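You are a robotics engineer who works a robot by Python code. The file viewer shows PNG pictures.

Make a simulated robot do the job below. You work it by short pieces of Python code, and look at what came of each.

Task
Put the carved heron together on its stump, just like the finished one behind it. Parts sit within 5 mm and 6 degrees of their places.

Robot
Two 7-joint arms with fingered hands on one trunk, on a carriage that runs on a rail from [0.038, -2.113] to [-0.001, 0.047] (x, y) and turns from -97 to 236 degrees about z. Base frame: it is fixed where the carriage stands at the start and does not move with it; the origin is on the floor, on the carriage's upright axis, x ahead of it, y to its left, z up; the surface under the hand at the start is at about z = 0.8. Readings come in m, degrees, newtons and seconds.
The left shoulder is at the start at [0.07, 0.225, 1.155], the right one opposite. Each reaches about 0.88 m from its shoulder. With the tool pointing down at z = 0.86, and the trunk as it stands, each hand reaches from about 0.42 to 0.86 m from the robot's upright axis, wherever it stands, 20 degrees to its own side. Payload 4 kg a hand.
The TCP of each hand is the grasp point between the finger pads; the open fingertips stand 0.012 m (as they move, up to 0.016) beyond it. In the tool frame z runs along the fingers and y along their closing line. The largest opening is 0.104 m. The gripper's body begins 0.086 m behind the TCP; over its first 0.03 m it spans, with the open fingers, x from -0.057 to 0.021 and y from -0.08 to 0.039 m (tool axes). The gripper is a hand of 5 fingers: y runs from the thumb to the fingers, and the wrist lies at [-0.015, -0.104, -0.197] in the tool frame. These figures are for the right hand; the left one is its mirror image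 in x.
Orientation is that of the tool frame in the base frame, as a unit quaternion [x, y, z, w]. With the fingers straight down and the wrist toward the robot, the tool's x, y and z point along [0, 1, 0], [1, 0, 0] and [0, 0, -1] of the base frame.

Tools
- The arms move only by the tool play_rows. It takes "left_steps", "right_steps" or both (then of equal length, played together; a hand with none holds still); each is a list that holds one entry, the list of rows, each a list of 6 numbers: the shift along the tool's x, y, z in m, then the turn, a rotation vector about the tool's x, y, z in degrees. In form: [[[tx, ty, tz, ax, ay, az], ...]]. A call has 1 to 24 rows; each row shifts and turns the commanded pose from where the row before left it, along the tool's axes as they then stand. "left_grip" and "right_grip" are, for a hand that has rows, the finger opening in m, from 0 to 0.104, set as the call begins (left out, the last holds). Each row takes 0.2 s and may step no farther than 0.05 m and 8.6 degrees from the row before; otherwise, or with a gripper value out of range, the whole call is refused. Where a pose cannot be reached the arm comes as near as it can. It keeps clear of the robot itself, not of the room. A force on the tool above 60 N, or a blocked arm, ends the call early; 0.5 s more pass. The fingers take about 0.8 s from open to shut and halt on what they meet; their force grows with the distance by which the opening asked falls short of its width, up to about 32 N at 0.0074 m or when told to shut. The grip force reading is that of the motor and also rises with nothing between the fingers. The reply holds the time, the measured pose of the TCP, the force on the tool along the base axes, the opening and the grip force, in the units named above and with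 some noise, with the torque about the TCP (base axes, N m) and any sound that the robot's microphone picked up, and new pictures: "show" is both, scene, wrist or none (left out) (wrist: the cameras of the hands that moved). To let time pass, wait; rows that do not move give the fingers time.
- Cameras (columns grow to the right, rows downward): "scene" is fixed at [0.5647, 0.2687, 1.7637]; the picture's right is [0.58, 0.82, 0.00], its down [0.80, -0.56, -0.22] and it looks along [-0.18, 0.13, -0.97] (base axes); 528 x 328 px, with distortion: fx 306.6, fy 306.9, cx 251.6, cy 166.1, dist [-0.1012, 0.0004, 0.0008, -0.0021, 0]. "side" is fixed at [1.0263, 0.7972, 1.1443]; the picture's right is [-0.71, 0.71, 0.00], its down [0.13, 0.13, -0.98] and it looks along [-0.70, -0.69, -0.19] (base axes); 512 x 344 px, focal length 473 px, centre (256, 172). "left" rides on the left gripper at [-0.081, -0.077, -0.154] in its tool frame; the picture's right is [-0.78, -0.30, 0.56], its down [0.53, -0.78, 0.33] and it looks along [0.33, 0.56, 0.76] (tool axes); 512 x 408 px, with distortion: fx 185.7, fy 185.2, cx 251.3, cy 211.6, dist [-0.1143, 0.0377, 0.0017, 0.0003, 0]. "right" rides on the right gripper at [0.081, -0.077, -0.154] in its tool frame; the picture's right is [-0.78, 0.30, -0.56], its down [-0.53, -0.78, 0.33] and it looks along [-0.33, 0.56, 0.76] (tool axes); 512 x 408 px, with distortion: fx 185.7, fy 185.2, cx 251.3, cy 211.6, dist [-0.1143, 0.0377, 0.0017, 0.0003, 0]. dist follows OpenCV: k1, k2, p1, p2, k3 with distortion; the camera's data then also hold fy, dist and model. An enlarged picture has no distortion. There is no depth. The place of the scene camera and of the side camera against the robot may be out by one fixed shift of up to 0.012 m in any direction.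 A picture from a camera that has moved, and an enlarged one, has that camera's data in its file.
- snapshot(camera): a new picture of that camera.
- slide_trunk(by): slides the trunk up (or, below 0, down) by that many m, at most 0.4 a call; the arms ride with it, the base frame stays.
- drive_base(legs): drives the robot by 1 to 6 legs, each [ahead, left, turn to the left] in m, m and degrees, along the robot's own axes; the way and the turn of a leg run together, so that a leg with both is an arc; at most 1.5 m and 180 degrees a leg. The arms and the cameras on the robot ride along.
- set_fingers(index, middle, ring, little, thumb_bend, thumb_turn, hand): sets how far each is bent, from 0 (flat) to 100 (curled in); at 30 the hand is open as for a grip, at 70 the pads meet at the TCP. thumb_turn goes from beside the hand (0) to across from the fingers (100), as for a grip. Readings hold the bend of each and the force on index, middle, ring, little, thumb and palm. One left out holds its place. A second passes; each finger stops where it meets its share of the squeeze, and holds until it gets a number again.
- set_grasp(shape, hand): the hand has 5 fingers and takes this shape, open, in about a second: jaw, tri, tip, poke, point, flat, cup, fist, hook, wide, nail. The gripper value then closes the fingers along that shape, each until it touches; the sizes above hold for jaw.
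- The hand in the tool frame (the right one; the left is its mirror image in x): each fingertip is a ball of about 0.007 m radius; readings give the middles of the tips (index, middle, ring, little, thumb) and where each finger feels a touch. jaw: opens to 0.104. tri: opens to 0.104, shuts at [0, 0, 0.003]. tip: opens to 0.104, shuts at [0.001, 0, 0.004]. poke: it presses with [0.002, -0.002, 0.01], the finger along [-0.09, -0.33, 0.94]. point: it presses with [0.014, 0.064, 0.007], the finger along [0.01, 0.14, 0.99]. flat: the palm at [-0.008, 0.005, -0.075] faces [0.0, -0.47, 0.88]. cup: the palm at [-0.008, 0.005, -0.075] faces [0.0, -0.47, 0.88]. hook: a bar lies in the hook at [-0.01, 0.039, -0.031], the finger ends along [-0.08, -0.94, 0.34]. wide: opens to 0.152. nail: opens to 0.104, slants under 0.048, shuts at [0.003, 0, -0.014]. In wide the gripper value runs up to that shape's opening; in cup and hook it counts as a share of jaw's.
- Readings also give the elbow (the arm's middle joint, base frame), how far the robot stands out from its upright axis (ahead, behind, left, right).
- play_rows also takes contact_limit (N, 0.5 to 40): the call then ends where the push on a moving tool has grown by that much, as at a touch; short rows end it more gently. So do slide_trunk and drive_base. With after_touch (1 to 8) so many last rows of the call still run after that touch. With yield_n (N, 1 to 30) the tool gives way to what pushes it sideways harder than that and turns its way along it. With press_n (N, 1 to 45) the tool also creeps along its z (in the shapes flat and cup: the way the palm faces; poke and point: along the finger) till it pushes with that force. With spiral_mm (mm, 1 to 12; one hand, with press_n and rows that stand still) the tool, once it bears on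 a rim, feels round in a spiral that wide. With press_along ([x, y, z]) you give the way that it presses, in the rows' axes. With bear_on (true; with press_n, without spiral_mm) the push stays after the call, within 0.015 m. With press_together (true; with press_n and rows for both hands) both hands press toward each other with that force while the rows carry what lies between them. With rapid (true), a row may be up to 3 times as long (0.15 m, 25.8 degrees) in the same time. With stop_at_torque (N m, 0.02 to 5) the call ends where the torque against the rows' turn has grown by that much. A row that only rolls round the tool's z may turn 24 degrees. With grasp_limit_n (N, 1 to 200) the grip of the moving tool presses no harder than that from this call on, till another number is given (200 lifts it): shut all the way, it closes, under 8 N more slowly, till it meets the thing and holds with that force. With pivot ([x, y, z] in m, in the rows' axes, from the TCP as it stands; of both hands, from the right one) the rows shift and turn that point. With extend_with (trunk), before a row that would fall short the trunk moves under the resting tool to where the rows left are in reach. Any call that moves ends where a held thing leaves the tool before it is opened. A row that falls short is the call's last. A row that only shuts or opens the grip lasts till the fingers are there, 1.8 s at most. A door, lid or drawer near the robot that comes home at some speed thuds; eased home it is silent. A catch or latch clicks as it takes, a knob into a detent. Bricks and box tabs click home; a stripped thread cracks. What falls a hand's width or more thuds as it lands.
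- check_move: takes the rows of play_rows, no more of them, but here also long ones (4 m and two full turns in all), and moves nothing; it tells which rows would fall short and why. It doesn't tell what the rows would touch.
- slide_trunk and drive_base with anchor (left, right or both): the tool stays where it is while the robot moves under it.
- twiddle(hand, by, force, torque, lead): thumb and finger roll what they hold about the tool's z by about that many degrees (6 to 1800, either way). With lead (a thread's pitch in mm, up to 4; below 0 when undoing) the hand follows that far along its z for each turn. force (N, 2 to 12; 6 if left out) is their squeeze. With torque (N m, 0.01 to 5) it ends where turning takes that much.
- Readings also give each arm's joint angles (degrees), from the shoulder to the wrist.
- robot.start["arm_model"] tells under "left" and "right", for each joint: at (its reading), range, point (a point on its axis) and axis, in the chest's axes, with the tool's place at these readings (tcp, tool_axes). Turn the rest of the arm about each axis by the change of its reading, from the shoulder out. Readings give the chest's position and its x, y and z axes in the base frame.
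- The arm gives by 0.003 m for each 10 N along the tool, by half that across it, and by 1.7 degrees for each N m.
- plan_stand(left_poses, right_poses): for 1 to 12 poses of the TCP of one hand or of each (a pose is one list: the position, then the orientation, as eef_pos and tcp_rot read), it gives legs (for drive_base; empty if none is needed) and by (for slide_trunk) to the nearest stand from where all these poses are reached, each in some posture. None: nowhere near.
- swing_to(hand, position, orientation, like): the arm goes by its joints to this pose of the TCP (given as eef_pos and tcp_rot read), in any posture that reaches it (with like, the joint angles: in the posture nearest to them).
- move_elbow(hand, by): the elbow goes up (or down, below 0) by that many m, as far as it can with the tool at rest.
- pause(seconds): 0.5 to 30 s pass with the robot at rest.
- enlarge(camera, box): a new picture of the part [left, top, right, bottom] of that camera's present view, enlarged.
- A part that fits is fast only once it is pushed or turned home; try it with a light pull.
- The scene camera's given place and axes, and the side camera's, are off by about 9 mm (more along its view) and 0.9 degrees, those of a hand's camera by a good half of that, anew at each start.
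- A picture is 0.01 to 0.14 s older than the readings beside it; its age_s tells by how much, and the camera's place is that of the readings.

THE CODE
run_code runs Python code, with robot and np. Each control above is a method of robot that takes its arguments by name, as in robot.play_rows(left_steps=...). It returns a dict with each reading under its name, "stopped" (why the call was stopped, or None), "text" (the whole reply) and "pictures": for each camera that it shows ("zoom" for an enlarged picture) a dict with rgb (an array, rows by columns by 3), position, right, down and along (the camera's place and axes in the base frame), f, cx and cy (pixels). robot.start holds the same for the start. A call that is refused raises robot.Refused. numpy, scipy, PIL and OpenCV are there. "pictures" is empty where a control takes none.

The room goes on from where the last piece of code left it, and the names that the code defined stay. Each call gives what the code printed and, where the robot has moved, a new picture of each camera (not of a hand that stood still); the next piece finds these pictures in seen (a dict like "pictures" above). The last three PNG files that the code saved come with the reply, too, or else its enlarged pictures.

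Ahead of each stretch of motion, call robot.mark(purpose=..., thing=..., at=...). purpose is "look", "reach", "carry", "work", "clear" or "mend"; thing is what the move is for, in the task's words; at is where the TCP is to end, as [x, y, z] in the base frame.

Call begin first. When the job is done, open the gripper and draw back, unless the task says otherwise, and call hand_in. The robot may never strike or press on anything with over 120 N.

Request:
begin()

```text
The code runs in /workdir/runs/start0.
time: 0.0
left_eef_pos: [0.3707, 0.4933, 1.0858]
left_tcp_rot: [0.708, 0.706, 0.001, 0.0]
left_wrist_force: [0.0, -0.4, 0.7]
left_torque: [-0.01, -0.02, 0.0]
left_finger_gap: 0.1034
left_finger_force: 0.1
left_shape: jaw
left_bend: [30.0, 30.0, 30.0, 30.0, 30.0, 97.0]
left_finger forces: [0.1, 0.0, 0.1, 0.1, 0.2, 0.1]
left_fingertips: [[-0.006, 0.058, 0.0029], [0.0109, 0.059, 0.0045], [0.0279, 0.0602, -0.0001], [0.0432, 0.057, -0.019], [0.0008, -0.058, 0.0021]]
left_joint angles: [-26.0, 70.7, 67.0, 119.4, 83.8, -96.5, 11.4]
left_elbow: [0.0358, 0.5547, 1.0673]
right_eef_pos: [0.6202, 0.0794, 1.0487]
right_tcp_rot: [0.708, 0.707, -0.001, 0.001]
right_wrist_force: [-0.5, 0.2, -0.2]
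right_torque: [-0.02, -0.03, 0.0]
right_finger_gap: 0.1039
right_finger_force: 0.1
right_shape: jaw
right_bend: [30.0, 30.0, 30.0, 30.0, 30.0, 97.0]
right_finger forces: [0.0, 0.1, 0.0, 0.1, 0.0, 0.0]
right_fingertips: [[0.0062, 0.0577, 0.0032], [-0.0102, 0.0596, 0.0038], [-0.0282, 0.0592, 0.0003], [-0.0427, 0.0575, -0.0188], [0.0003, -0.0589, 0.0023]]
right_joint angles: [94.3, 4.4, -80.0, 77.8, -123.3, 89.3, -109.3]
right_elbow: [0.4081, -0.2325, 1.1845]
trunk travel left (down, up): [-0.65, 0.29]
robot x, y, heading: [-0.0007, 0.0015, 0.2]
stands out: [0.696, 0.228, 0.614, 2.335]
chest position: [0.0008, 0.0008, 1.1557]
chest axes: [[1.0, 0.0, 0.0], [0.0, 1.0, 0.0], [0.0, 0.0, 1.0]]
at 0 s; pictures: scene, right, left, side
```

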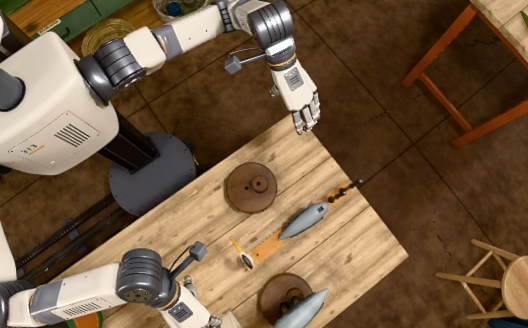

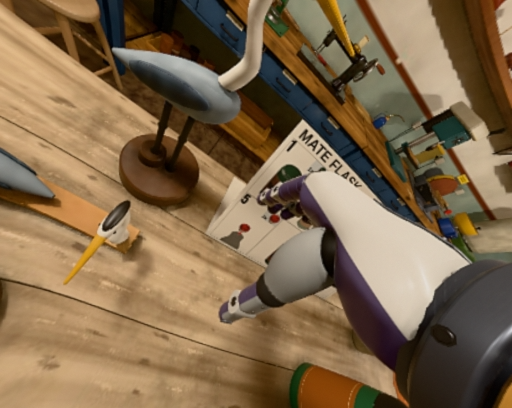

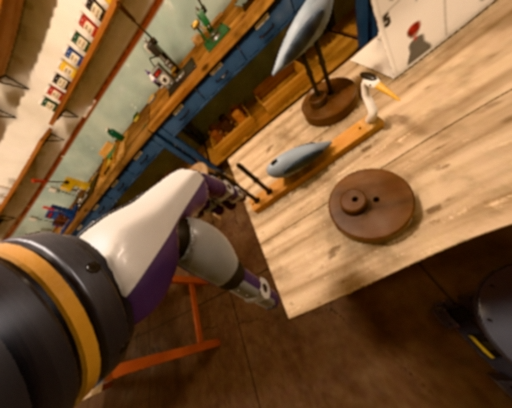

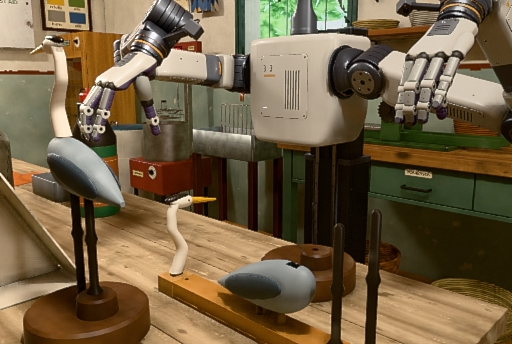

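```python
import os
from PIL import Image
print(robot.start.keys())
for k,v in robot.start['pictures'].items():
    print(k,{a:(b if a!='rgb' else b.shape) for a,b in v.items()})
print(robot.start['arm_model'])
r=robot.enlarge(camera='side',box=[150,170,410,344])
print({a:(b if a!='rgb' else b.shape) for a,b in r['pictures']['zoom'].items()})
r=robot.enlarge(camera='side',box=[0,20,200,344])
r=robot.enlarge(camera='scene',box=[200,150,380,328])
```

```text
dict_keys(['stopped', 'text', 'time', 'left_eef_pos', 'left_tcp_rot', 'left_wrist_force', 'left_torque', 'left_finger_gap', 'left_finger_force', 'left_shape', 'left_bend', 'left_finger forces', 'left_fingertips', 'left_joint angles', 'left_elbow', 'right_eef_pos', 'right_tcp_rot', 'right_wrist_force', 'right_torque', 'right_finger_gap', 'right_finger_force', 'right_shape', 'right_bend', 'right_finger forces', 'right_fingertips', 'right_joint angles', 'right_elbow', 'trunk travel left (down, up)', 'robot x, y, heading', 'stands out', 'chest position', 'chest axes', 'pictures', 'arm_model'])
scene {'position': array([0.5647, 0.2687, 1.7637]), 'right': array([0.5782, 0.8159, 0.    ]), 'down': array([ 0.7951, -0.5634, -0.2245]), 'along': array([-0.1831,  0.1298, -0.9745]), 'f': 306.6, 'cx': 251.6, 'cy': 166.1, 'fy': 306.9, 'dist': array([-0.1012,  0.0004,  0.0008, -0.0021,  0.    ]), 'model': 'radial', 'age_s': 0.073, 'rgb': (328, 528, 3)}
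right {'position': array([0.5421, 0.1618, 1.2022]), 'right': array([ 0.2944, -0.7764,  0.5571]), 'down': array([-0.7768, -0.5341, -0.3338]), 'along': array([ 0.5567, -0.3345, -0.7604]), 'f': 185.7, 'cx': 251.3, 'cy': 211.6, 'fy': 185.2, 'dist': array([-0.1143,  0.0377,  0.0017,  0.0003,  0.    ]), 'model': 'radial', 'age_s': 0.044, 'rgb': (408, 512, 3)}
left {'position': array([0.2936, 0.4107, 1.2407]), 'right': array([-0.2953, -0.7761, -0.5572]), 'down': array([-0.7756,  0.5352, -0.3346]), 'along': array([ 0.5578,  0.3334, -0.7601]), 'f': 185.7, 'cx': 251.3, 'cy': 211.6, 'fy': 185.2, 'dist': array([-0.1143,  0.0377,  0.0017,  0.0003,  0.    ]), 'model': 'radial', 'age_s': 0.05, 'rgb': (408, 512, 3)}
side {'position': array([1.0263, 0.7972, 1.1443]), 'right': array([-0.7054,  0.7088,  0.    ]), 'down': array([ 0.1339,  0.1332, -0.982 ]), 'along': array([-0.6961, -0.6927, -0.1889]), 'f': 472.6, 'cx': 256.0, 'cy': 172.0, 'age_s': 0.096, 'rgb': (344, 512, 3)}
{'left': {'at': [-26.0, 70.66, 67.01, 119.36, 83.77, -96.54, 11.4], 'range': [[-66.0, 170.0], [-23.0, 147.0], [-147.0, 147.0], [2.0, 144.0], [-164.0, 164.0], [-115.0, 115.0], [-172.0, 172.0]], 'point': [[0.07, 0.155, 0.0], [0.07, 0.225, 0.0], [0.0552, 0.3212, -0.0304], [0.0353, 0.5519, -0.089], [0.1125, 0.5512, -0.0189], [0.2668, 0.5083, 0.1285], [0.2999, 0.5083, 0.0845]], 'axis': [[0.0, -1.0, 0.0], [0.8988, 0.0, -0.4384], [0.1452, -0.9436, 0.2976], [0.6658, -0.1293, -0.7348], [-0.709, 0.197, -0.6771], [-0.1587, -0.9801, -0.119], [-0.6019, 0.0005, 0.7986]], 'slides': [False, False, False, False, False, False, False], 'tcp': [0.3712, 0.4932, -0.0688], 'tool_axes': [[0.0009, 1.0, 0.0001], [1.0, -0.0009, 0.0001], [0.0001, 0.0001, -1.0]]}, 'right': {'at': [94.3, 4.43, -80.04, 77.79, -123.27, 89.32, -109.34], 'range': [[-66.0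, 170.0], [-23.0, 147.0], [-147.0, 147.0], [2.0, 144.0], [-164.0, 164.0], [-115.0, 115.0], [-172.0, 172.0]], 'point': [[0.07, -0.155, 0.0], [0.07, -0.225, 0.0], [0.1714, -0.2329, 0.0076], [0.4093, -0.2316, 0.029], [0.4563, -0.1407, 0.0492], [0.5154, 0.0646, 0.0905], [0.5485, 0.0646, 0.0466]], 'axis': [[0.0, -1.0, 0.0], [0.075, 0.0, -0.9972], [0.9942, -0.0772, 0.0748], [-0.0872, -0.1724, 0.9812], [0.2717, 0.9434, 0.1899], [-0.7535, 0.3313, -0.5678], [0.6018, 0.0001, -0.7986]], 'slides': [False, False, False, False, False, False, False], 'tcp': [0.6198, 0.0796, -0.1068], 'tool_axes': [[0.0001, 1.0, 0.0002], [1.0, -0.0001, 0.0], [0.0, 0.0002, -1.0]]}}
{'position': array([1.0263, 0.7972, 1.1443]), 'right': array([-0.7054,  0.7088,  0.    ]), 'down': array([ 0.1339,  0.1332, -0.982 ]), 'along': array([-0.6961, -0.6927, -0.1889]), 'f': 930.6, 'cx': 208.7, 'cy': 5.3, 'age_s': 0.096, 'rgb': (344, 512, 3)}
at 0 s; pictures: 002_zoom.png, 003_zoom.png, 004_zoom.png
```

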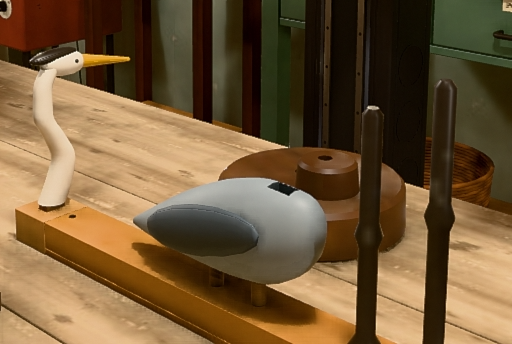

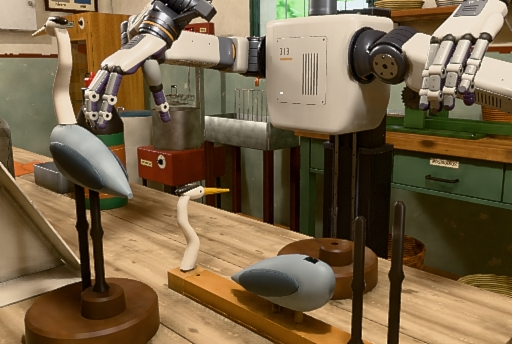

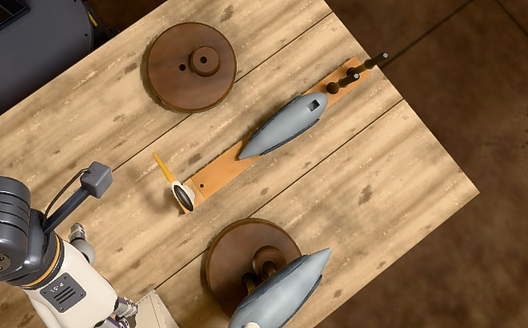

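```python
Z={}
def zoom(cam,box,name=None,scale=2):
    r=robot.enlarge(camera=cam,box=box)
    p=r['pictures']['zoom']
    if name:
        Z[name]=p
        im=Image.fromarray(p['rgb']).resize((p['rgb'].shape[1]*scale,p['rgb'].shape[0]*scale),Image.BICUBIC)
        im.save(name+'.png')
    return p
zoom('side',[10,190,160,344],'s_model_low')
zoom('side',[10,20,160,215],'s_model_up')
zoom('side',[280,195,410,344],'s_legs')
```

```text
at 0 s; pictures: s_model_low.png, s_model_up.png, s_legs.png
```

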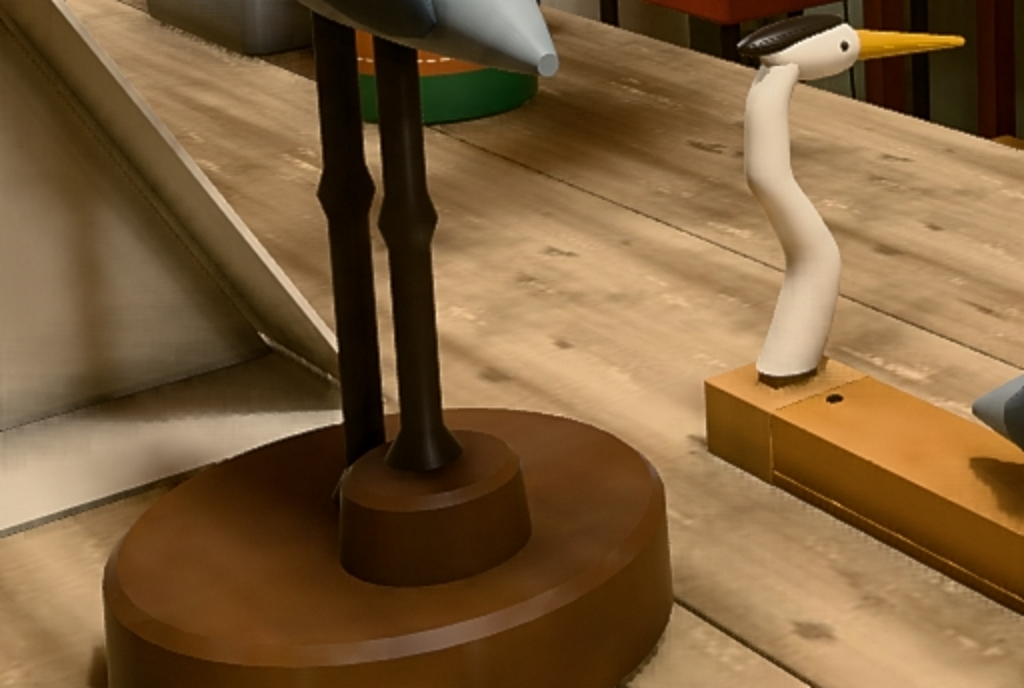

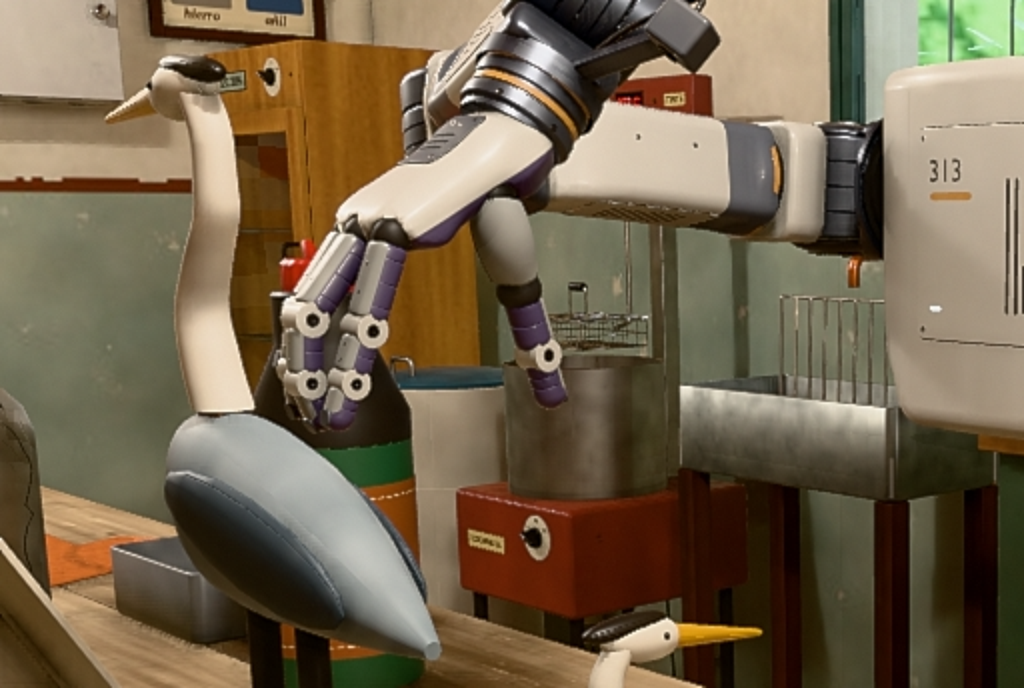

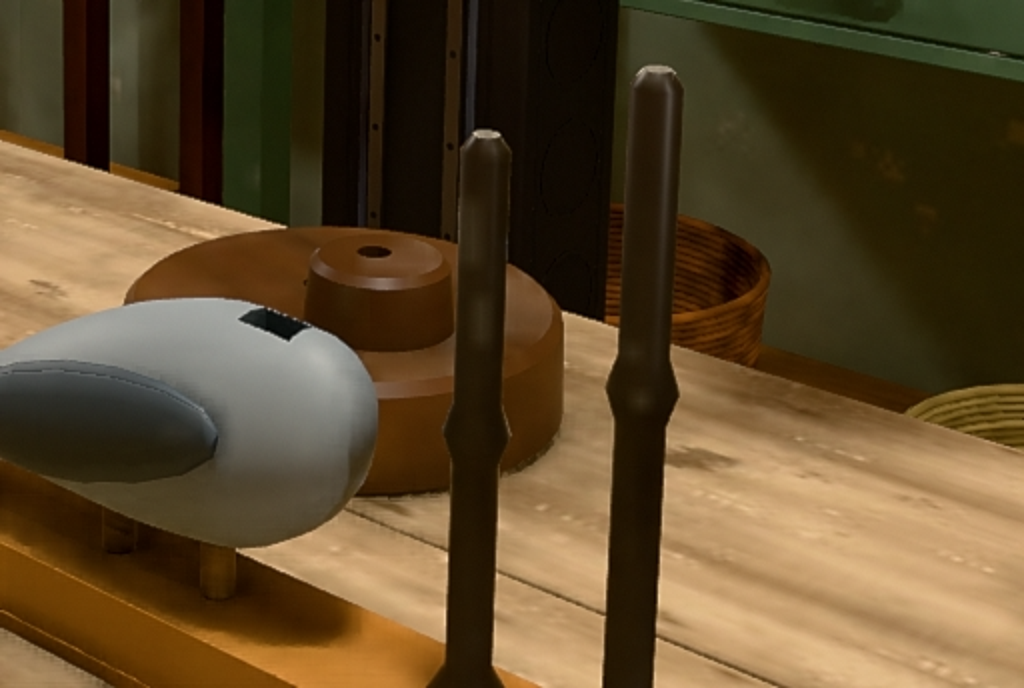

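```python
zoom('scene',[207,160,295,215],'c_stump')
zoom('scene',[275,172,375,242],'c_legs')
zoom('scene',[215,228,345,328],'c_model')
```

```text
at 0 s; pictures: c_stump.png, c_legs.png, c_model.png
```

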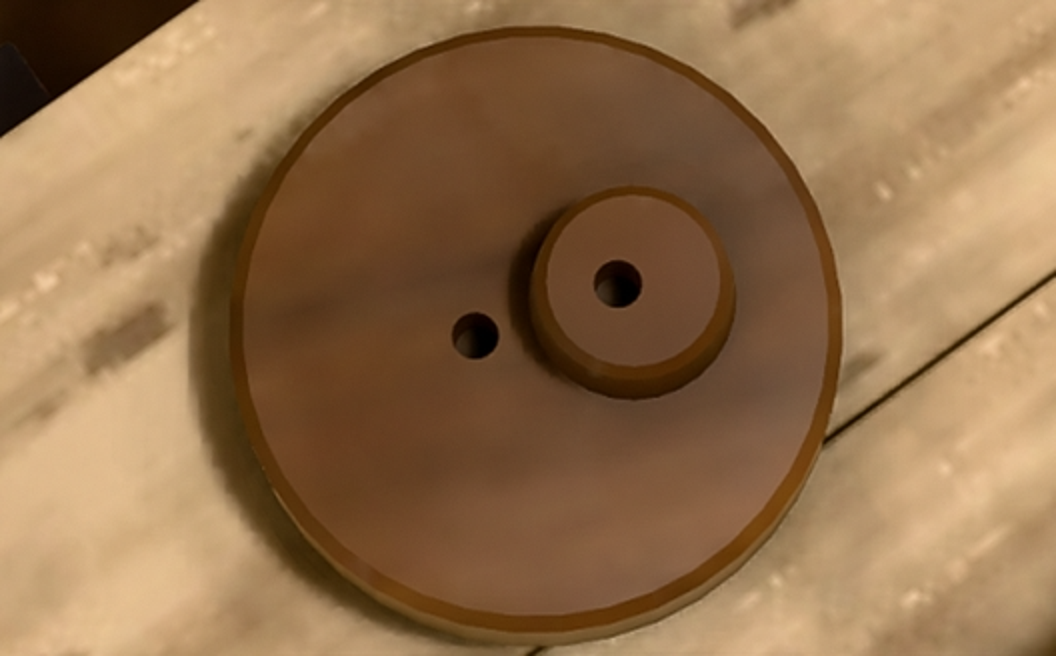

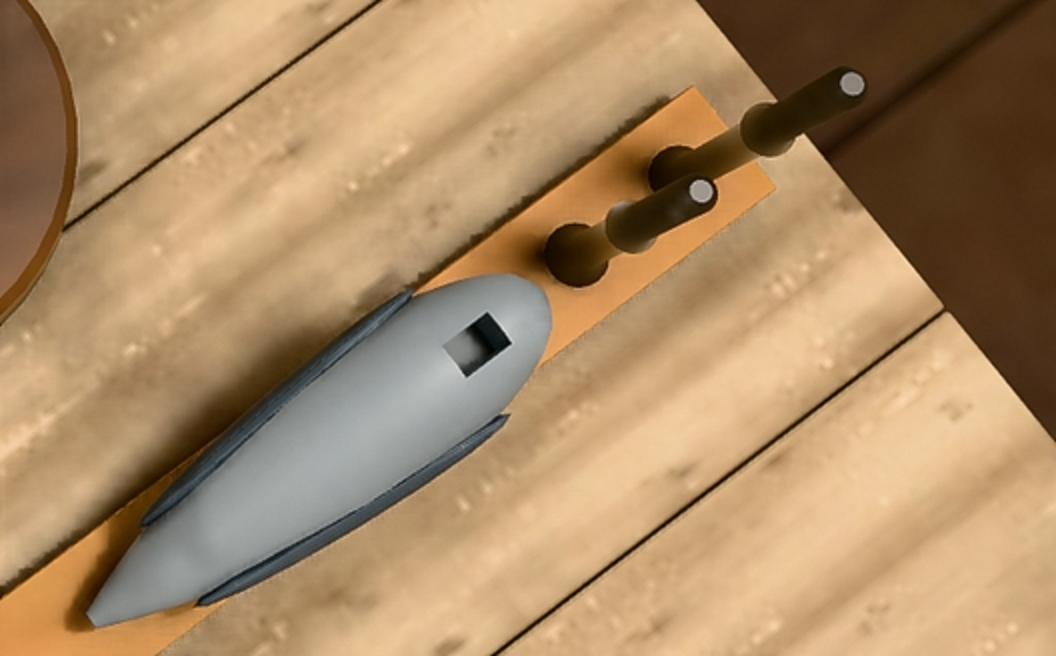

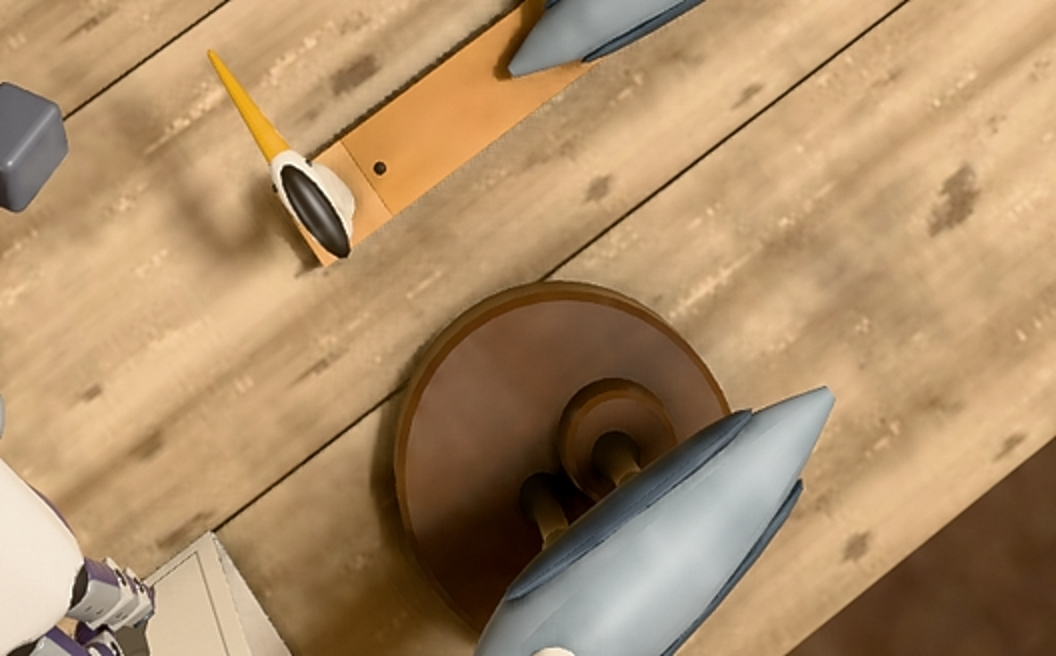

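```python
zoom('left',[225,130,345,226],'l_legs')
zoom('left',[310,150,430,246],'l_stump')
zoom('right',[40,180,160,290],'r_neck')
```

```text
at 0 s; pictures: l_legs.png, l_stump.png, r_neck.png
```

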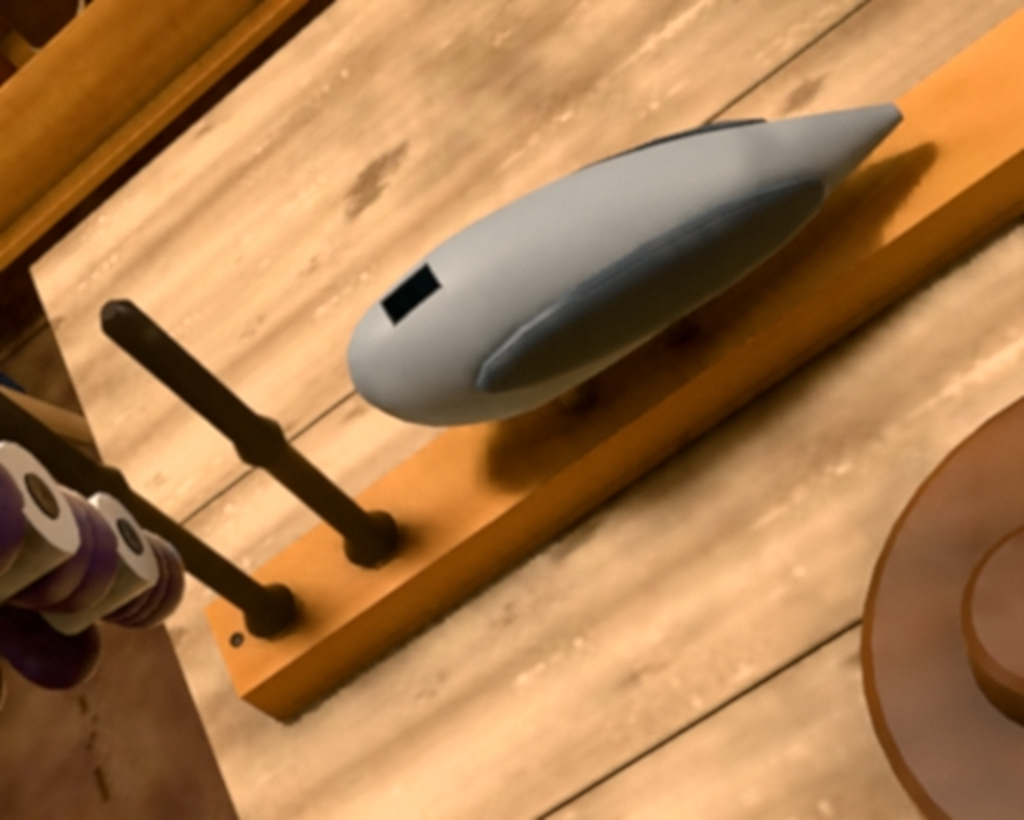

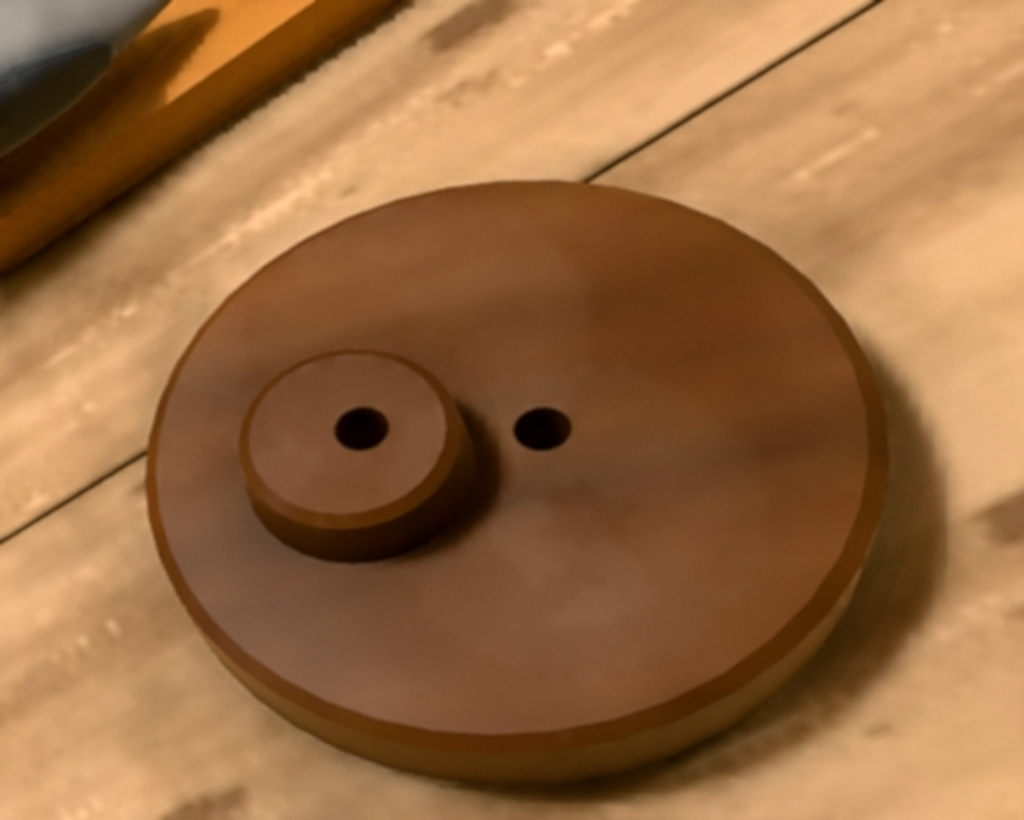

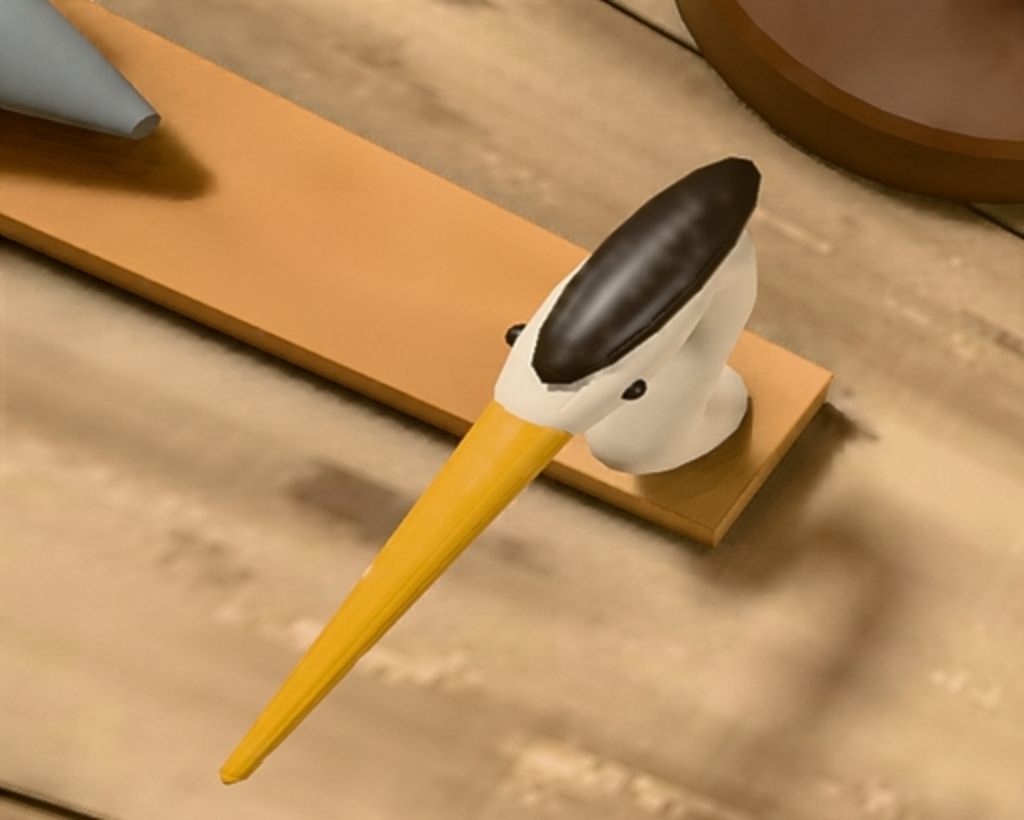

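```python
zoom('right',[90,0,330,215],'r_model')
zoom('left',[255,0,420,135],'l_model')
zoom('side',[150,185,250,290],'s_neck')
```

```text
at 0 s; pictures: r_model.png, l_model.png, s_neck.png
```

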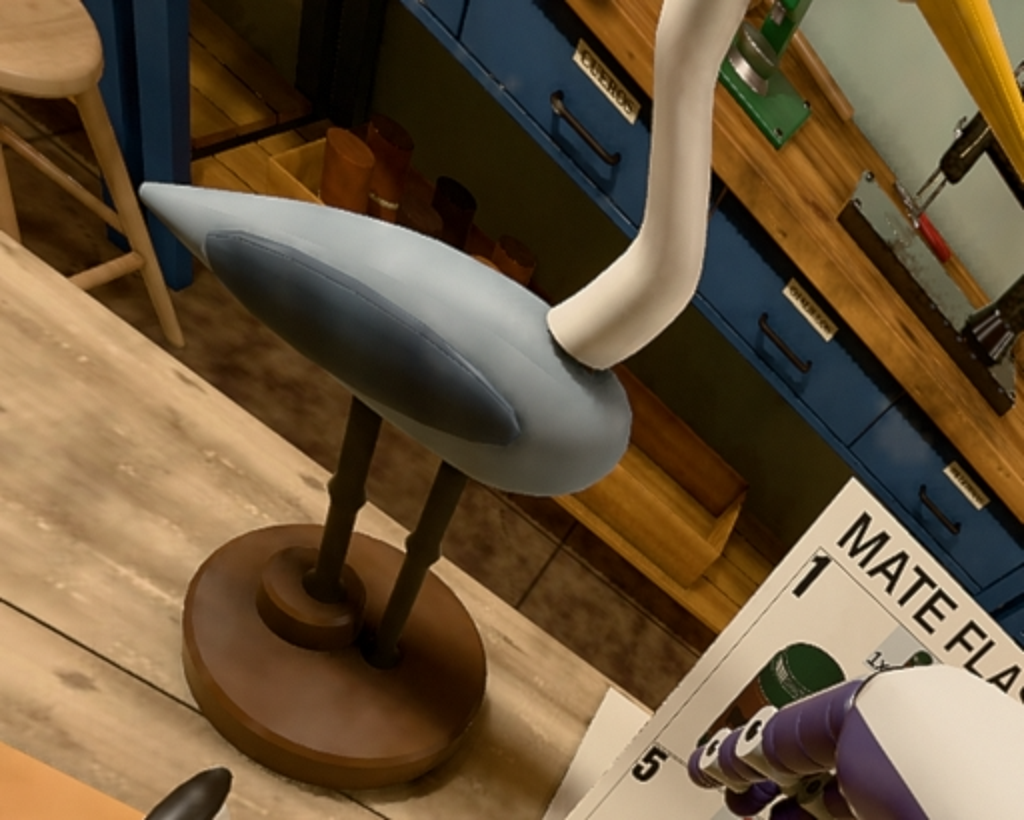

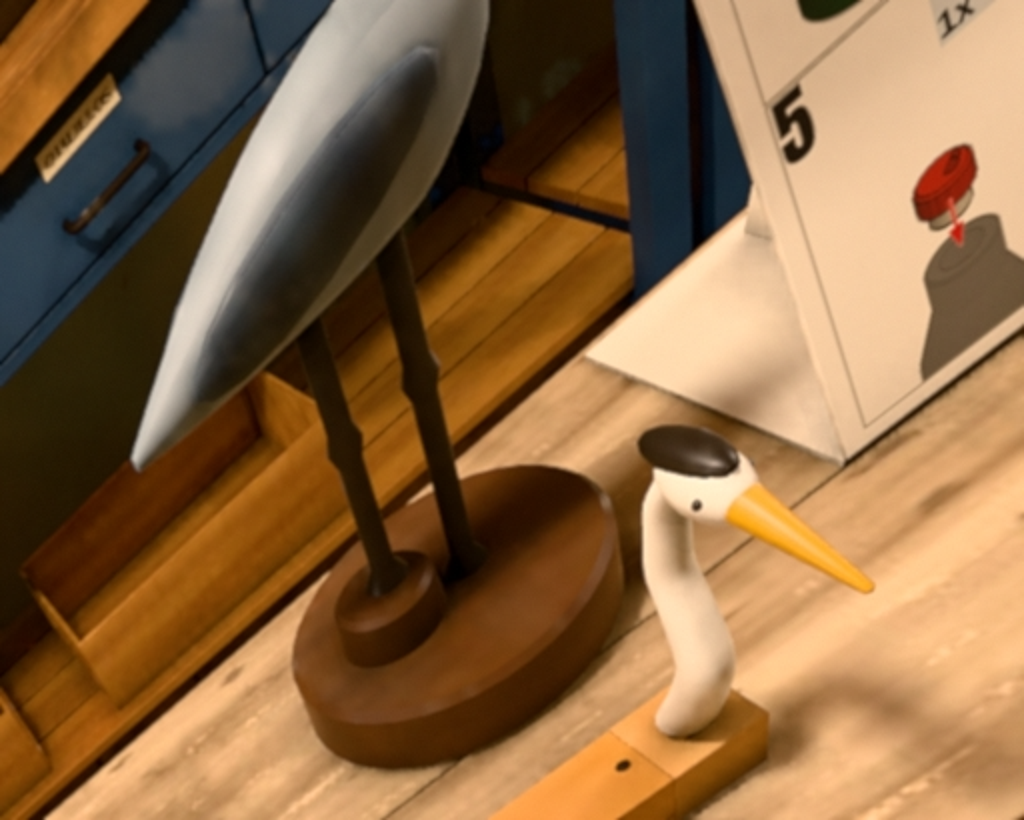

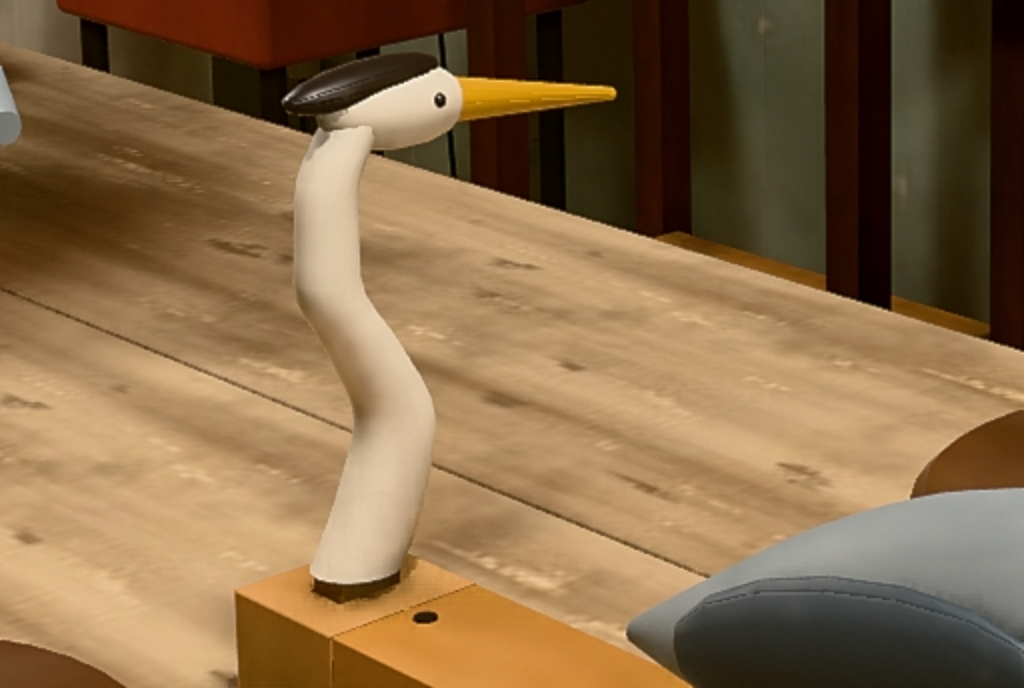

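```python
from scipy.spatial.transform import Rotation as Rot
from scipy.optimize import least_squares
import cv2
np.set_printoptions(precision=4,suppress=True,linewidth=160)
CAM={'c':'scene','s':'side','l':'left','r':'right'}
def camR(p):
    R=np.array([p['right'],p['down'],p['along']]).T
    u,s,vt=np.linalg.svd(R); return u@vt
CORR={k:np.zeros(6) for k in CAM.values()}
def campose(p,c):
    R=camR(p); return R@Rot.from_rotvec(c[3:]).as_matrix(), np.array(p['position'])+R@c[:3]
def proj(p,X,c,scale=2):
    R,t=campose(p,c); x=(np.atleast_2d(X)-t)@R
    a=x[:,0]/x[:,2]; b=x[:,1]/x[:,2]
    if 'dist' in p:
        k1,k2,p1,p2,k3=p['dist']; r2=a*a+b*b; rad=1+k1*r2+k2*r2*r2+k3*r2**3
        a,b=a*rad+2*p1*a*b+p2*(r2+2*a*a), b*rad+p1*(r2+2*b*b)+2*p2*a*b
    uv=np.stack([p['f']*a+p['cx'],p.get('fy',p['f'])*b+p['cy']],1)
    return (uv*scale).squeeze()
def ray(name,uv,scale=2):
    p=Z[name]; R,t=campose(p,CORR[CAM[name[0]]])
    u,v=np.array(uv)/scale
    if 'dist' in p:
        K=np.array([[p['f'],0,p['cx']],[0,p['fy'],p['cy']],[0,0,1]])
        a,b=cv2.undistortPointsIter(np.array([[[u,v]]],float),K,np.array(p['dist']),None,None,(3,50,1e-9))[0,0]
    else: a,b=(u-p['cx'])/p['f'],(v-p['cy'])/p['f']
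    d=R@np.array([a,b,1]); return t,d/np.linalg.norm(d)
def onz(name,uv,z):
    t,d=ray(name,uv); return t+d*(z-t[2])/d[2]
def tri(obs):
    A=np.zeros((3,3)); b=np.zeros(3)
    for n,uv in obs.items():
        t,d=ray(n,uv); M=np.eye(3)-np.outer(d,d); A+=M; b+=M@t
    return np.linalg.solve(A,b)
OBS={
'Hup':{'c_stump':(618,284),'l_stump':(362,428),'s_legs':(375,252)},
'Hlo':{'c_stump':(475,335),'l_stump':(542,428)},
'shortTop':{'c_legs':(701,190),'s_legs':(486,134),'l_legs':(115,308)},
'longTop':{'c_legs':(852,83),'s_legs':(657,69)},
'sockA':{'c_legs':(487,312),'l_legs':(394,326),'s_legs':(310,324)},
'sockB':{'c_legs':(511,343),'l_legs':(380,302),'s_legs':(290,340)},
'sockC':{'c_legs':(467,377),'l_legs':(426,262),'s_legs':(239,320)},
'sockD':{'c_legs':(443,346),'l_legs':(441,286),'s_legs':(261,306)},
'tail':{'c_legs':(91,620),'l_legs':(897,111),'r_neck':(146,126)},
'beak':{'c_model':(211,52),'r_neck':(230,777),'l_model':(870,587),'s_neck':(615,93)},
'screw':{'c_model':(380,168),'s_neck':(426,617),'l_model':(624,765)},
'mtail':{'c_model':(830,393),'s_model_up':(432,651),'r_model':(142,190),'l_model':(137,465)},
'rackA':{'c_legs':(693,86),'l_legs':(241,696)},
'rackB':{'c_legs':(776,187),'l_legs':(205,610)},
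'rackC':{'c_model':(325,267),'r_neck':(833,374),'s_neck':(236,592)},
'rackD':{'r_neck':(715,538),'l_model':(768,712)},
'eyeR':{'s_neck':(440,100),'l_model':(697,505),'r_neck':(514,335)},
}
SIG={'scene':(0.008,0.009),'side':(0.008,0.009),'left':(0.003,0.0055),'right':(0.003,0.0055)}
KNOWN={}
def BA(verbose=True):
    global PTS
    names=list(OBS); cams=list(CORR)
    x0=np.concatenate([np.concatenate([CORR[c] for c in cams])]+[KNOWN[n][0] if n in KNOWN else tri(OBS[n]) for n in names])
    def res(x,det=False):
        cs={c:x[6*i:6*i+6] for i,c in enumerate(cams)}; out=[]; D={}
        for i,n in enumerate(names):
            X=x[24+3*i:27+3*i]
            for im,uv in OBS[n].items():
                e=proj(Z[im],X,cs[CAM[im[0]]])-np.array(uv); out+=list(e/2.0); D[(n,im)]=e
            if n in KNOWN: out+=list((X-KNOWN[n][0])/np.array(KNOWN[n][1]))
        for c in cams: out+=list(cs[c][:3]/SIG[c][0])+list(cs[c][3:]/SIG[c][1])
        return D if det else np.array(out)
    s=least_squares(res,x0,loss='soft_l1',f_scale=2.0,x_scale=0.01)
    for i,c in enumerate(cams): CORR[c]=s.x[6*i:6*i+6]
    PTS={n:s.x[24+3*i:27+3*i] for i,n in enumerate(names)}
    cov=np.linalg.inv(s.jac.T@s.jac); sd=np.sqrt(np.diag(cov))
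    if verbose:
        D=res(s.x,True)
        for c in cams: print(c,CORR[c][:3]*1000,np.degrees(CORR[c][3:]))
        for i,n in enumerate(names): print(n,PTS[n],'sd',np.round(sd[24+3*i:27+3*i]*1000,1),{im:tuple(np.round(D[(n,im)]).astype(int).tolist()) for im in OBS[n]})
BA()
```

```text
scene [-4.7757  1.1607 -1.2525] [-0.1516 -0.7082 -0.0137]
side [ 2.5518 -1.3949  5.5942] [-0.1142  0.0367  0.2645]
left [-3.0743 -0.1992 -2.6004] [ 0.3774  0.0677 -0.0382]
right [-1.4063  0.2892  4.4847] [ 0.0386 -0.2541 -0.027 ]
Hup [0.4474 0.3575 0.8792] sd [2.5 2.5 4.1] {'c_stump': (0, -1), 'l_stump': (0, -1), 's_legs': (-1, 1)}
Hlo [0.4342 0.323  0.8542] sd [2.6 2.6 4.5] {'c_stump': (0, 0), 'l_stump': (0, 0)}
shortTop [0.6079 0.5115 0.9911] sd [2.8 2.8 3.3] {'c_legs': (-1, 1), 's_legs': (-2, 0), 'l_legs': (-3, 3)}
longTop [0.6073 0.5558 1.0152] sd [2.8 3.  3.3] {'c_legs': (0, 0), 's_legs': (0, 0)}
sockA [0.6036 0.4577 0.927 ] sd [2.8 2.7 3.7] {'c_legs': (0, 1), 'l_legs': (1, -3), 's_legs': (4, 1)}
sockB [0.6146 0.4585 0.9263] sd [2.8 2.7 3.7] {'c_legs': (0, -1), 'l_legs': (0, 0), 's_legs': (-1, 0)}
sockC [0.615  0.4415 0.9271] sd [2.8 2.7 3.7] {'c_legs': (1, -1), 'l_legs': (0, 1), 's_legs': (-1, 0)}
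sockD [0.604  0.4409 0.9275] sd [2.8 2.7 3.7] {'c_legs': (0, 1), 'l_legs': (1, -2), 's_legs': (2, 0)}
tail [0.6114 0.3126 0.8637] sd [2.9 2.6 4.3] {'c_legs': (1, 2), 'l_legs': (0, 0), 'r_neck': (-1, 1)}
beak [0.5274 0.2097 0.9509] sd [2.5 2.6 3.6] {'c_model': (0, 0), 'r_neck': (0, 0), 'l_model': (0, 1), 's_neck': (-2, -1)}
screw [0.6116 0.2374 0.8441] sd [2.9 2.7 4.3] {'c_model': (-1, -1), 's_neck': (0, 0), 'l_model': (-1, -1)}
mtail [0.7656 0.3333 1.0104] sd [3.4 2.5 3.3] {'c_model': (1, 0), 's_model_up': (0, 0), 'r_model': (0, 1), 'l_model': (0, 0)}
rackA [0.5879 0.5795 0.8421] sd [3.1 3.4 4.6] {'c_legs': (0, 0), 'l_legs': (0, 0)}
rackB [0.63   0.5808 0.8411] sd [3.2 3.4 4.7] {'c_legs': (0, 0), 'l_legs': (0, 0)}
rackC [0.6334 0.1912 0.8433] sd [3.  2.8 4.4] {'c_model': (0, 0), 'r_neck': (0, 0), 's_neck': (0, 0)}
rackD [0.5901 0.1902 0.8428] sd [2.9 2.8 4.7] {'r_neck': (0, -2), 'l_model': (3, 1)}
eyeR [0.588  0.2186 0.9618] sd [2.6 2.6 3.6] {'s_neck': (2, 0), 'l_model': (0, 0), 'r_neck': (1, 0)}
at 0 s; pictures: none, as the robot has not moved
```

```python
from PIL import ImageDraw
def pose(r,h):
    return np.array(r[h+'_eef_pos']),Rot.from_quat(r[h+'_tcp_rot']).as_matrix()
def tips(r,h):
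    p,R=pose(r,h); return p+np.array(r[h+'_fingertips'])@R.T
def overlay(name,pts,rad=0.0,col='lime',lines=None):
    p=Z[name]; c=CORR[CAM[name[0]]]
    im=Image.fromarray(p['rgb']).resize((p['rgb'].shape[1]*2,p['rgb'].shape[0]*2),Image.BICUBIC); d=ImageDraw.Draw(im)
    R,t=campose(p,c)
    for X in pts:
        u,v=proj(p,X,c); z=((X-t)@R)[2]; rr=max(2,2*p['f']*rad/z)
        d.ellipse([u-rr,v-rr,u+rr,v+rr],outline=col)
        d.line([u-3,v,u+3,v],fill=col); d.line([u,v-3,u,v+3],fill=col)
    for L in (lines or []):
        uv=proj(p,np.array(L),c); d.line([tuple(x) for x in uv],fill='red')
    im.save(name+'.png')
S=robot.start
zoom('side',[385,70,470,127],'s_ltips'); overlay('s_ltips',tips(S,'left'),0.007)
zoom('side',[75,85,170,148],'s_rtips'); overlay('s_rtips',tips(S,'right'),0.007)
zoom('left',[170,160,320,320],'l_tips'); overlay('l_tips',tips(S,'left'),0.007)
```

```text
at 0 s; pictures: s_ltips.png, s_rtips.png, l_tips.png
```

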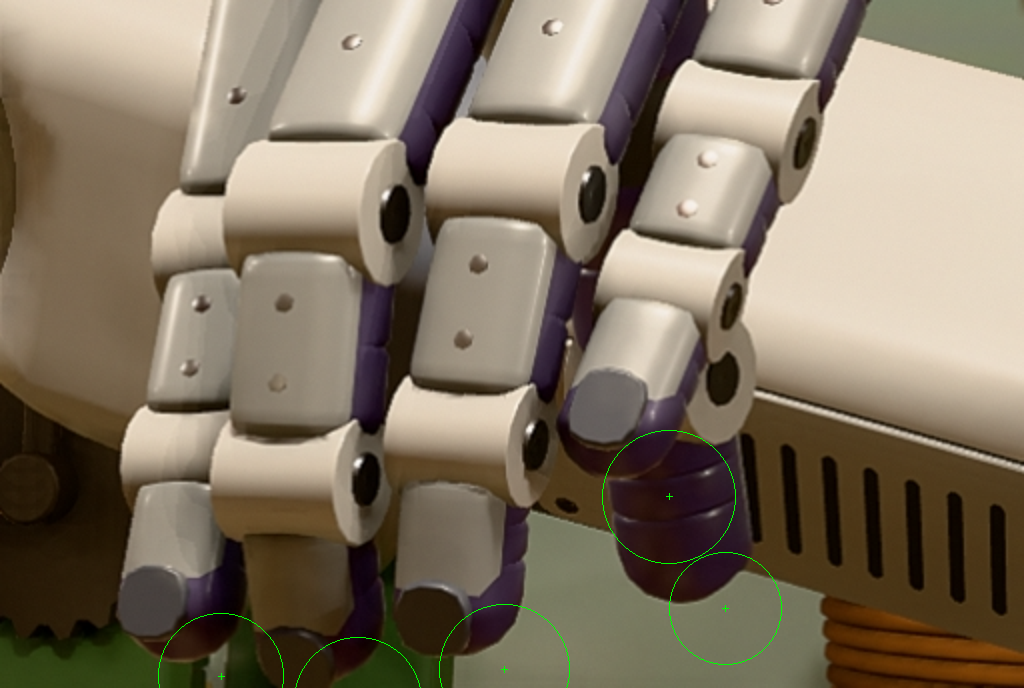

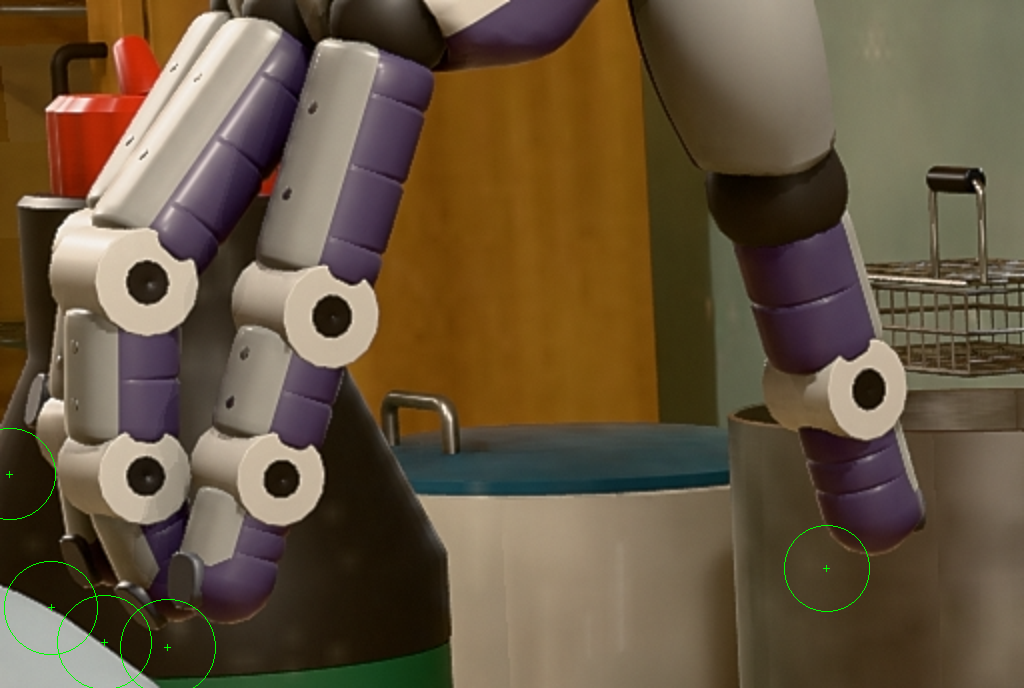

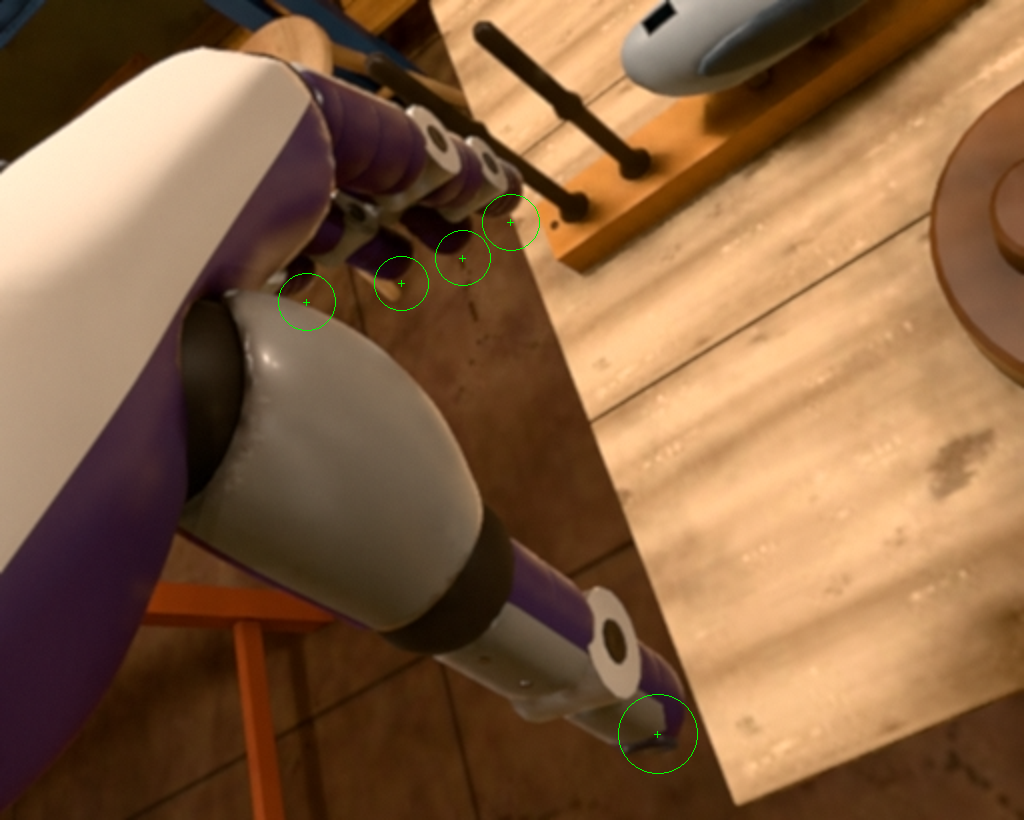

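```python
zoom('left',[195,170,285,240],'l_tips2'); overlay('l_tips2',tips(S,'left'),0.007)
zoom('right',[195,160,345,330],'r_tips'); overlay('r_tips',tips(S,'right'),0.007)
zoom('scene',[255,75,345,140],'c_ltips'); overlay('c_ltips',tips(S,'left'),0.007)
```

```text
at 0 s; pictures: l_tips2.png, r_tips.png, c_ltips.png
```

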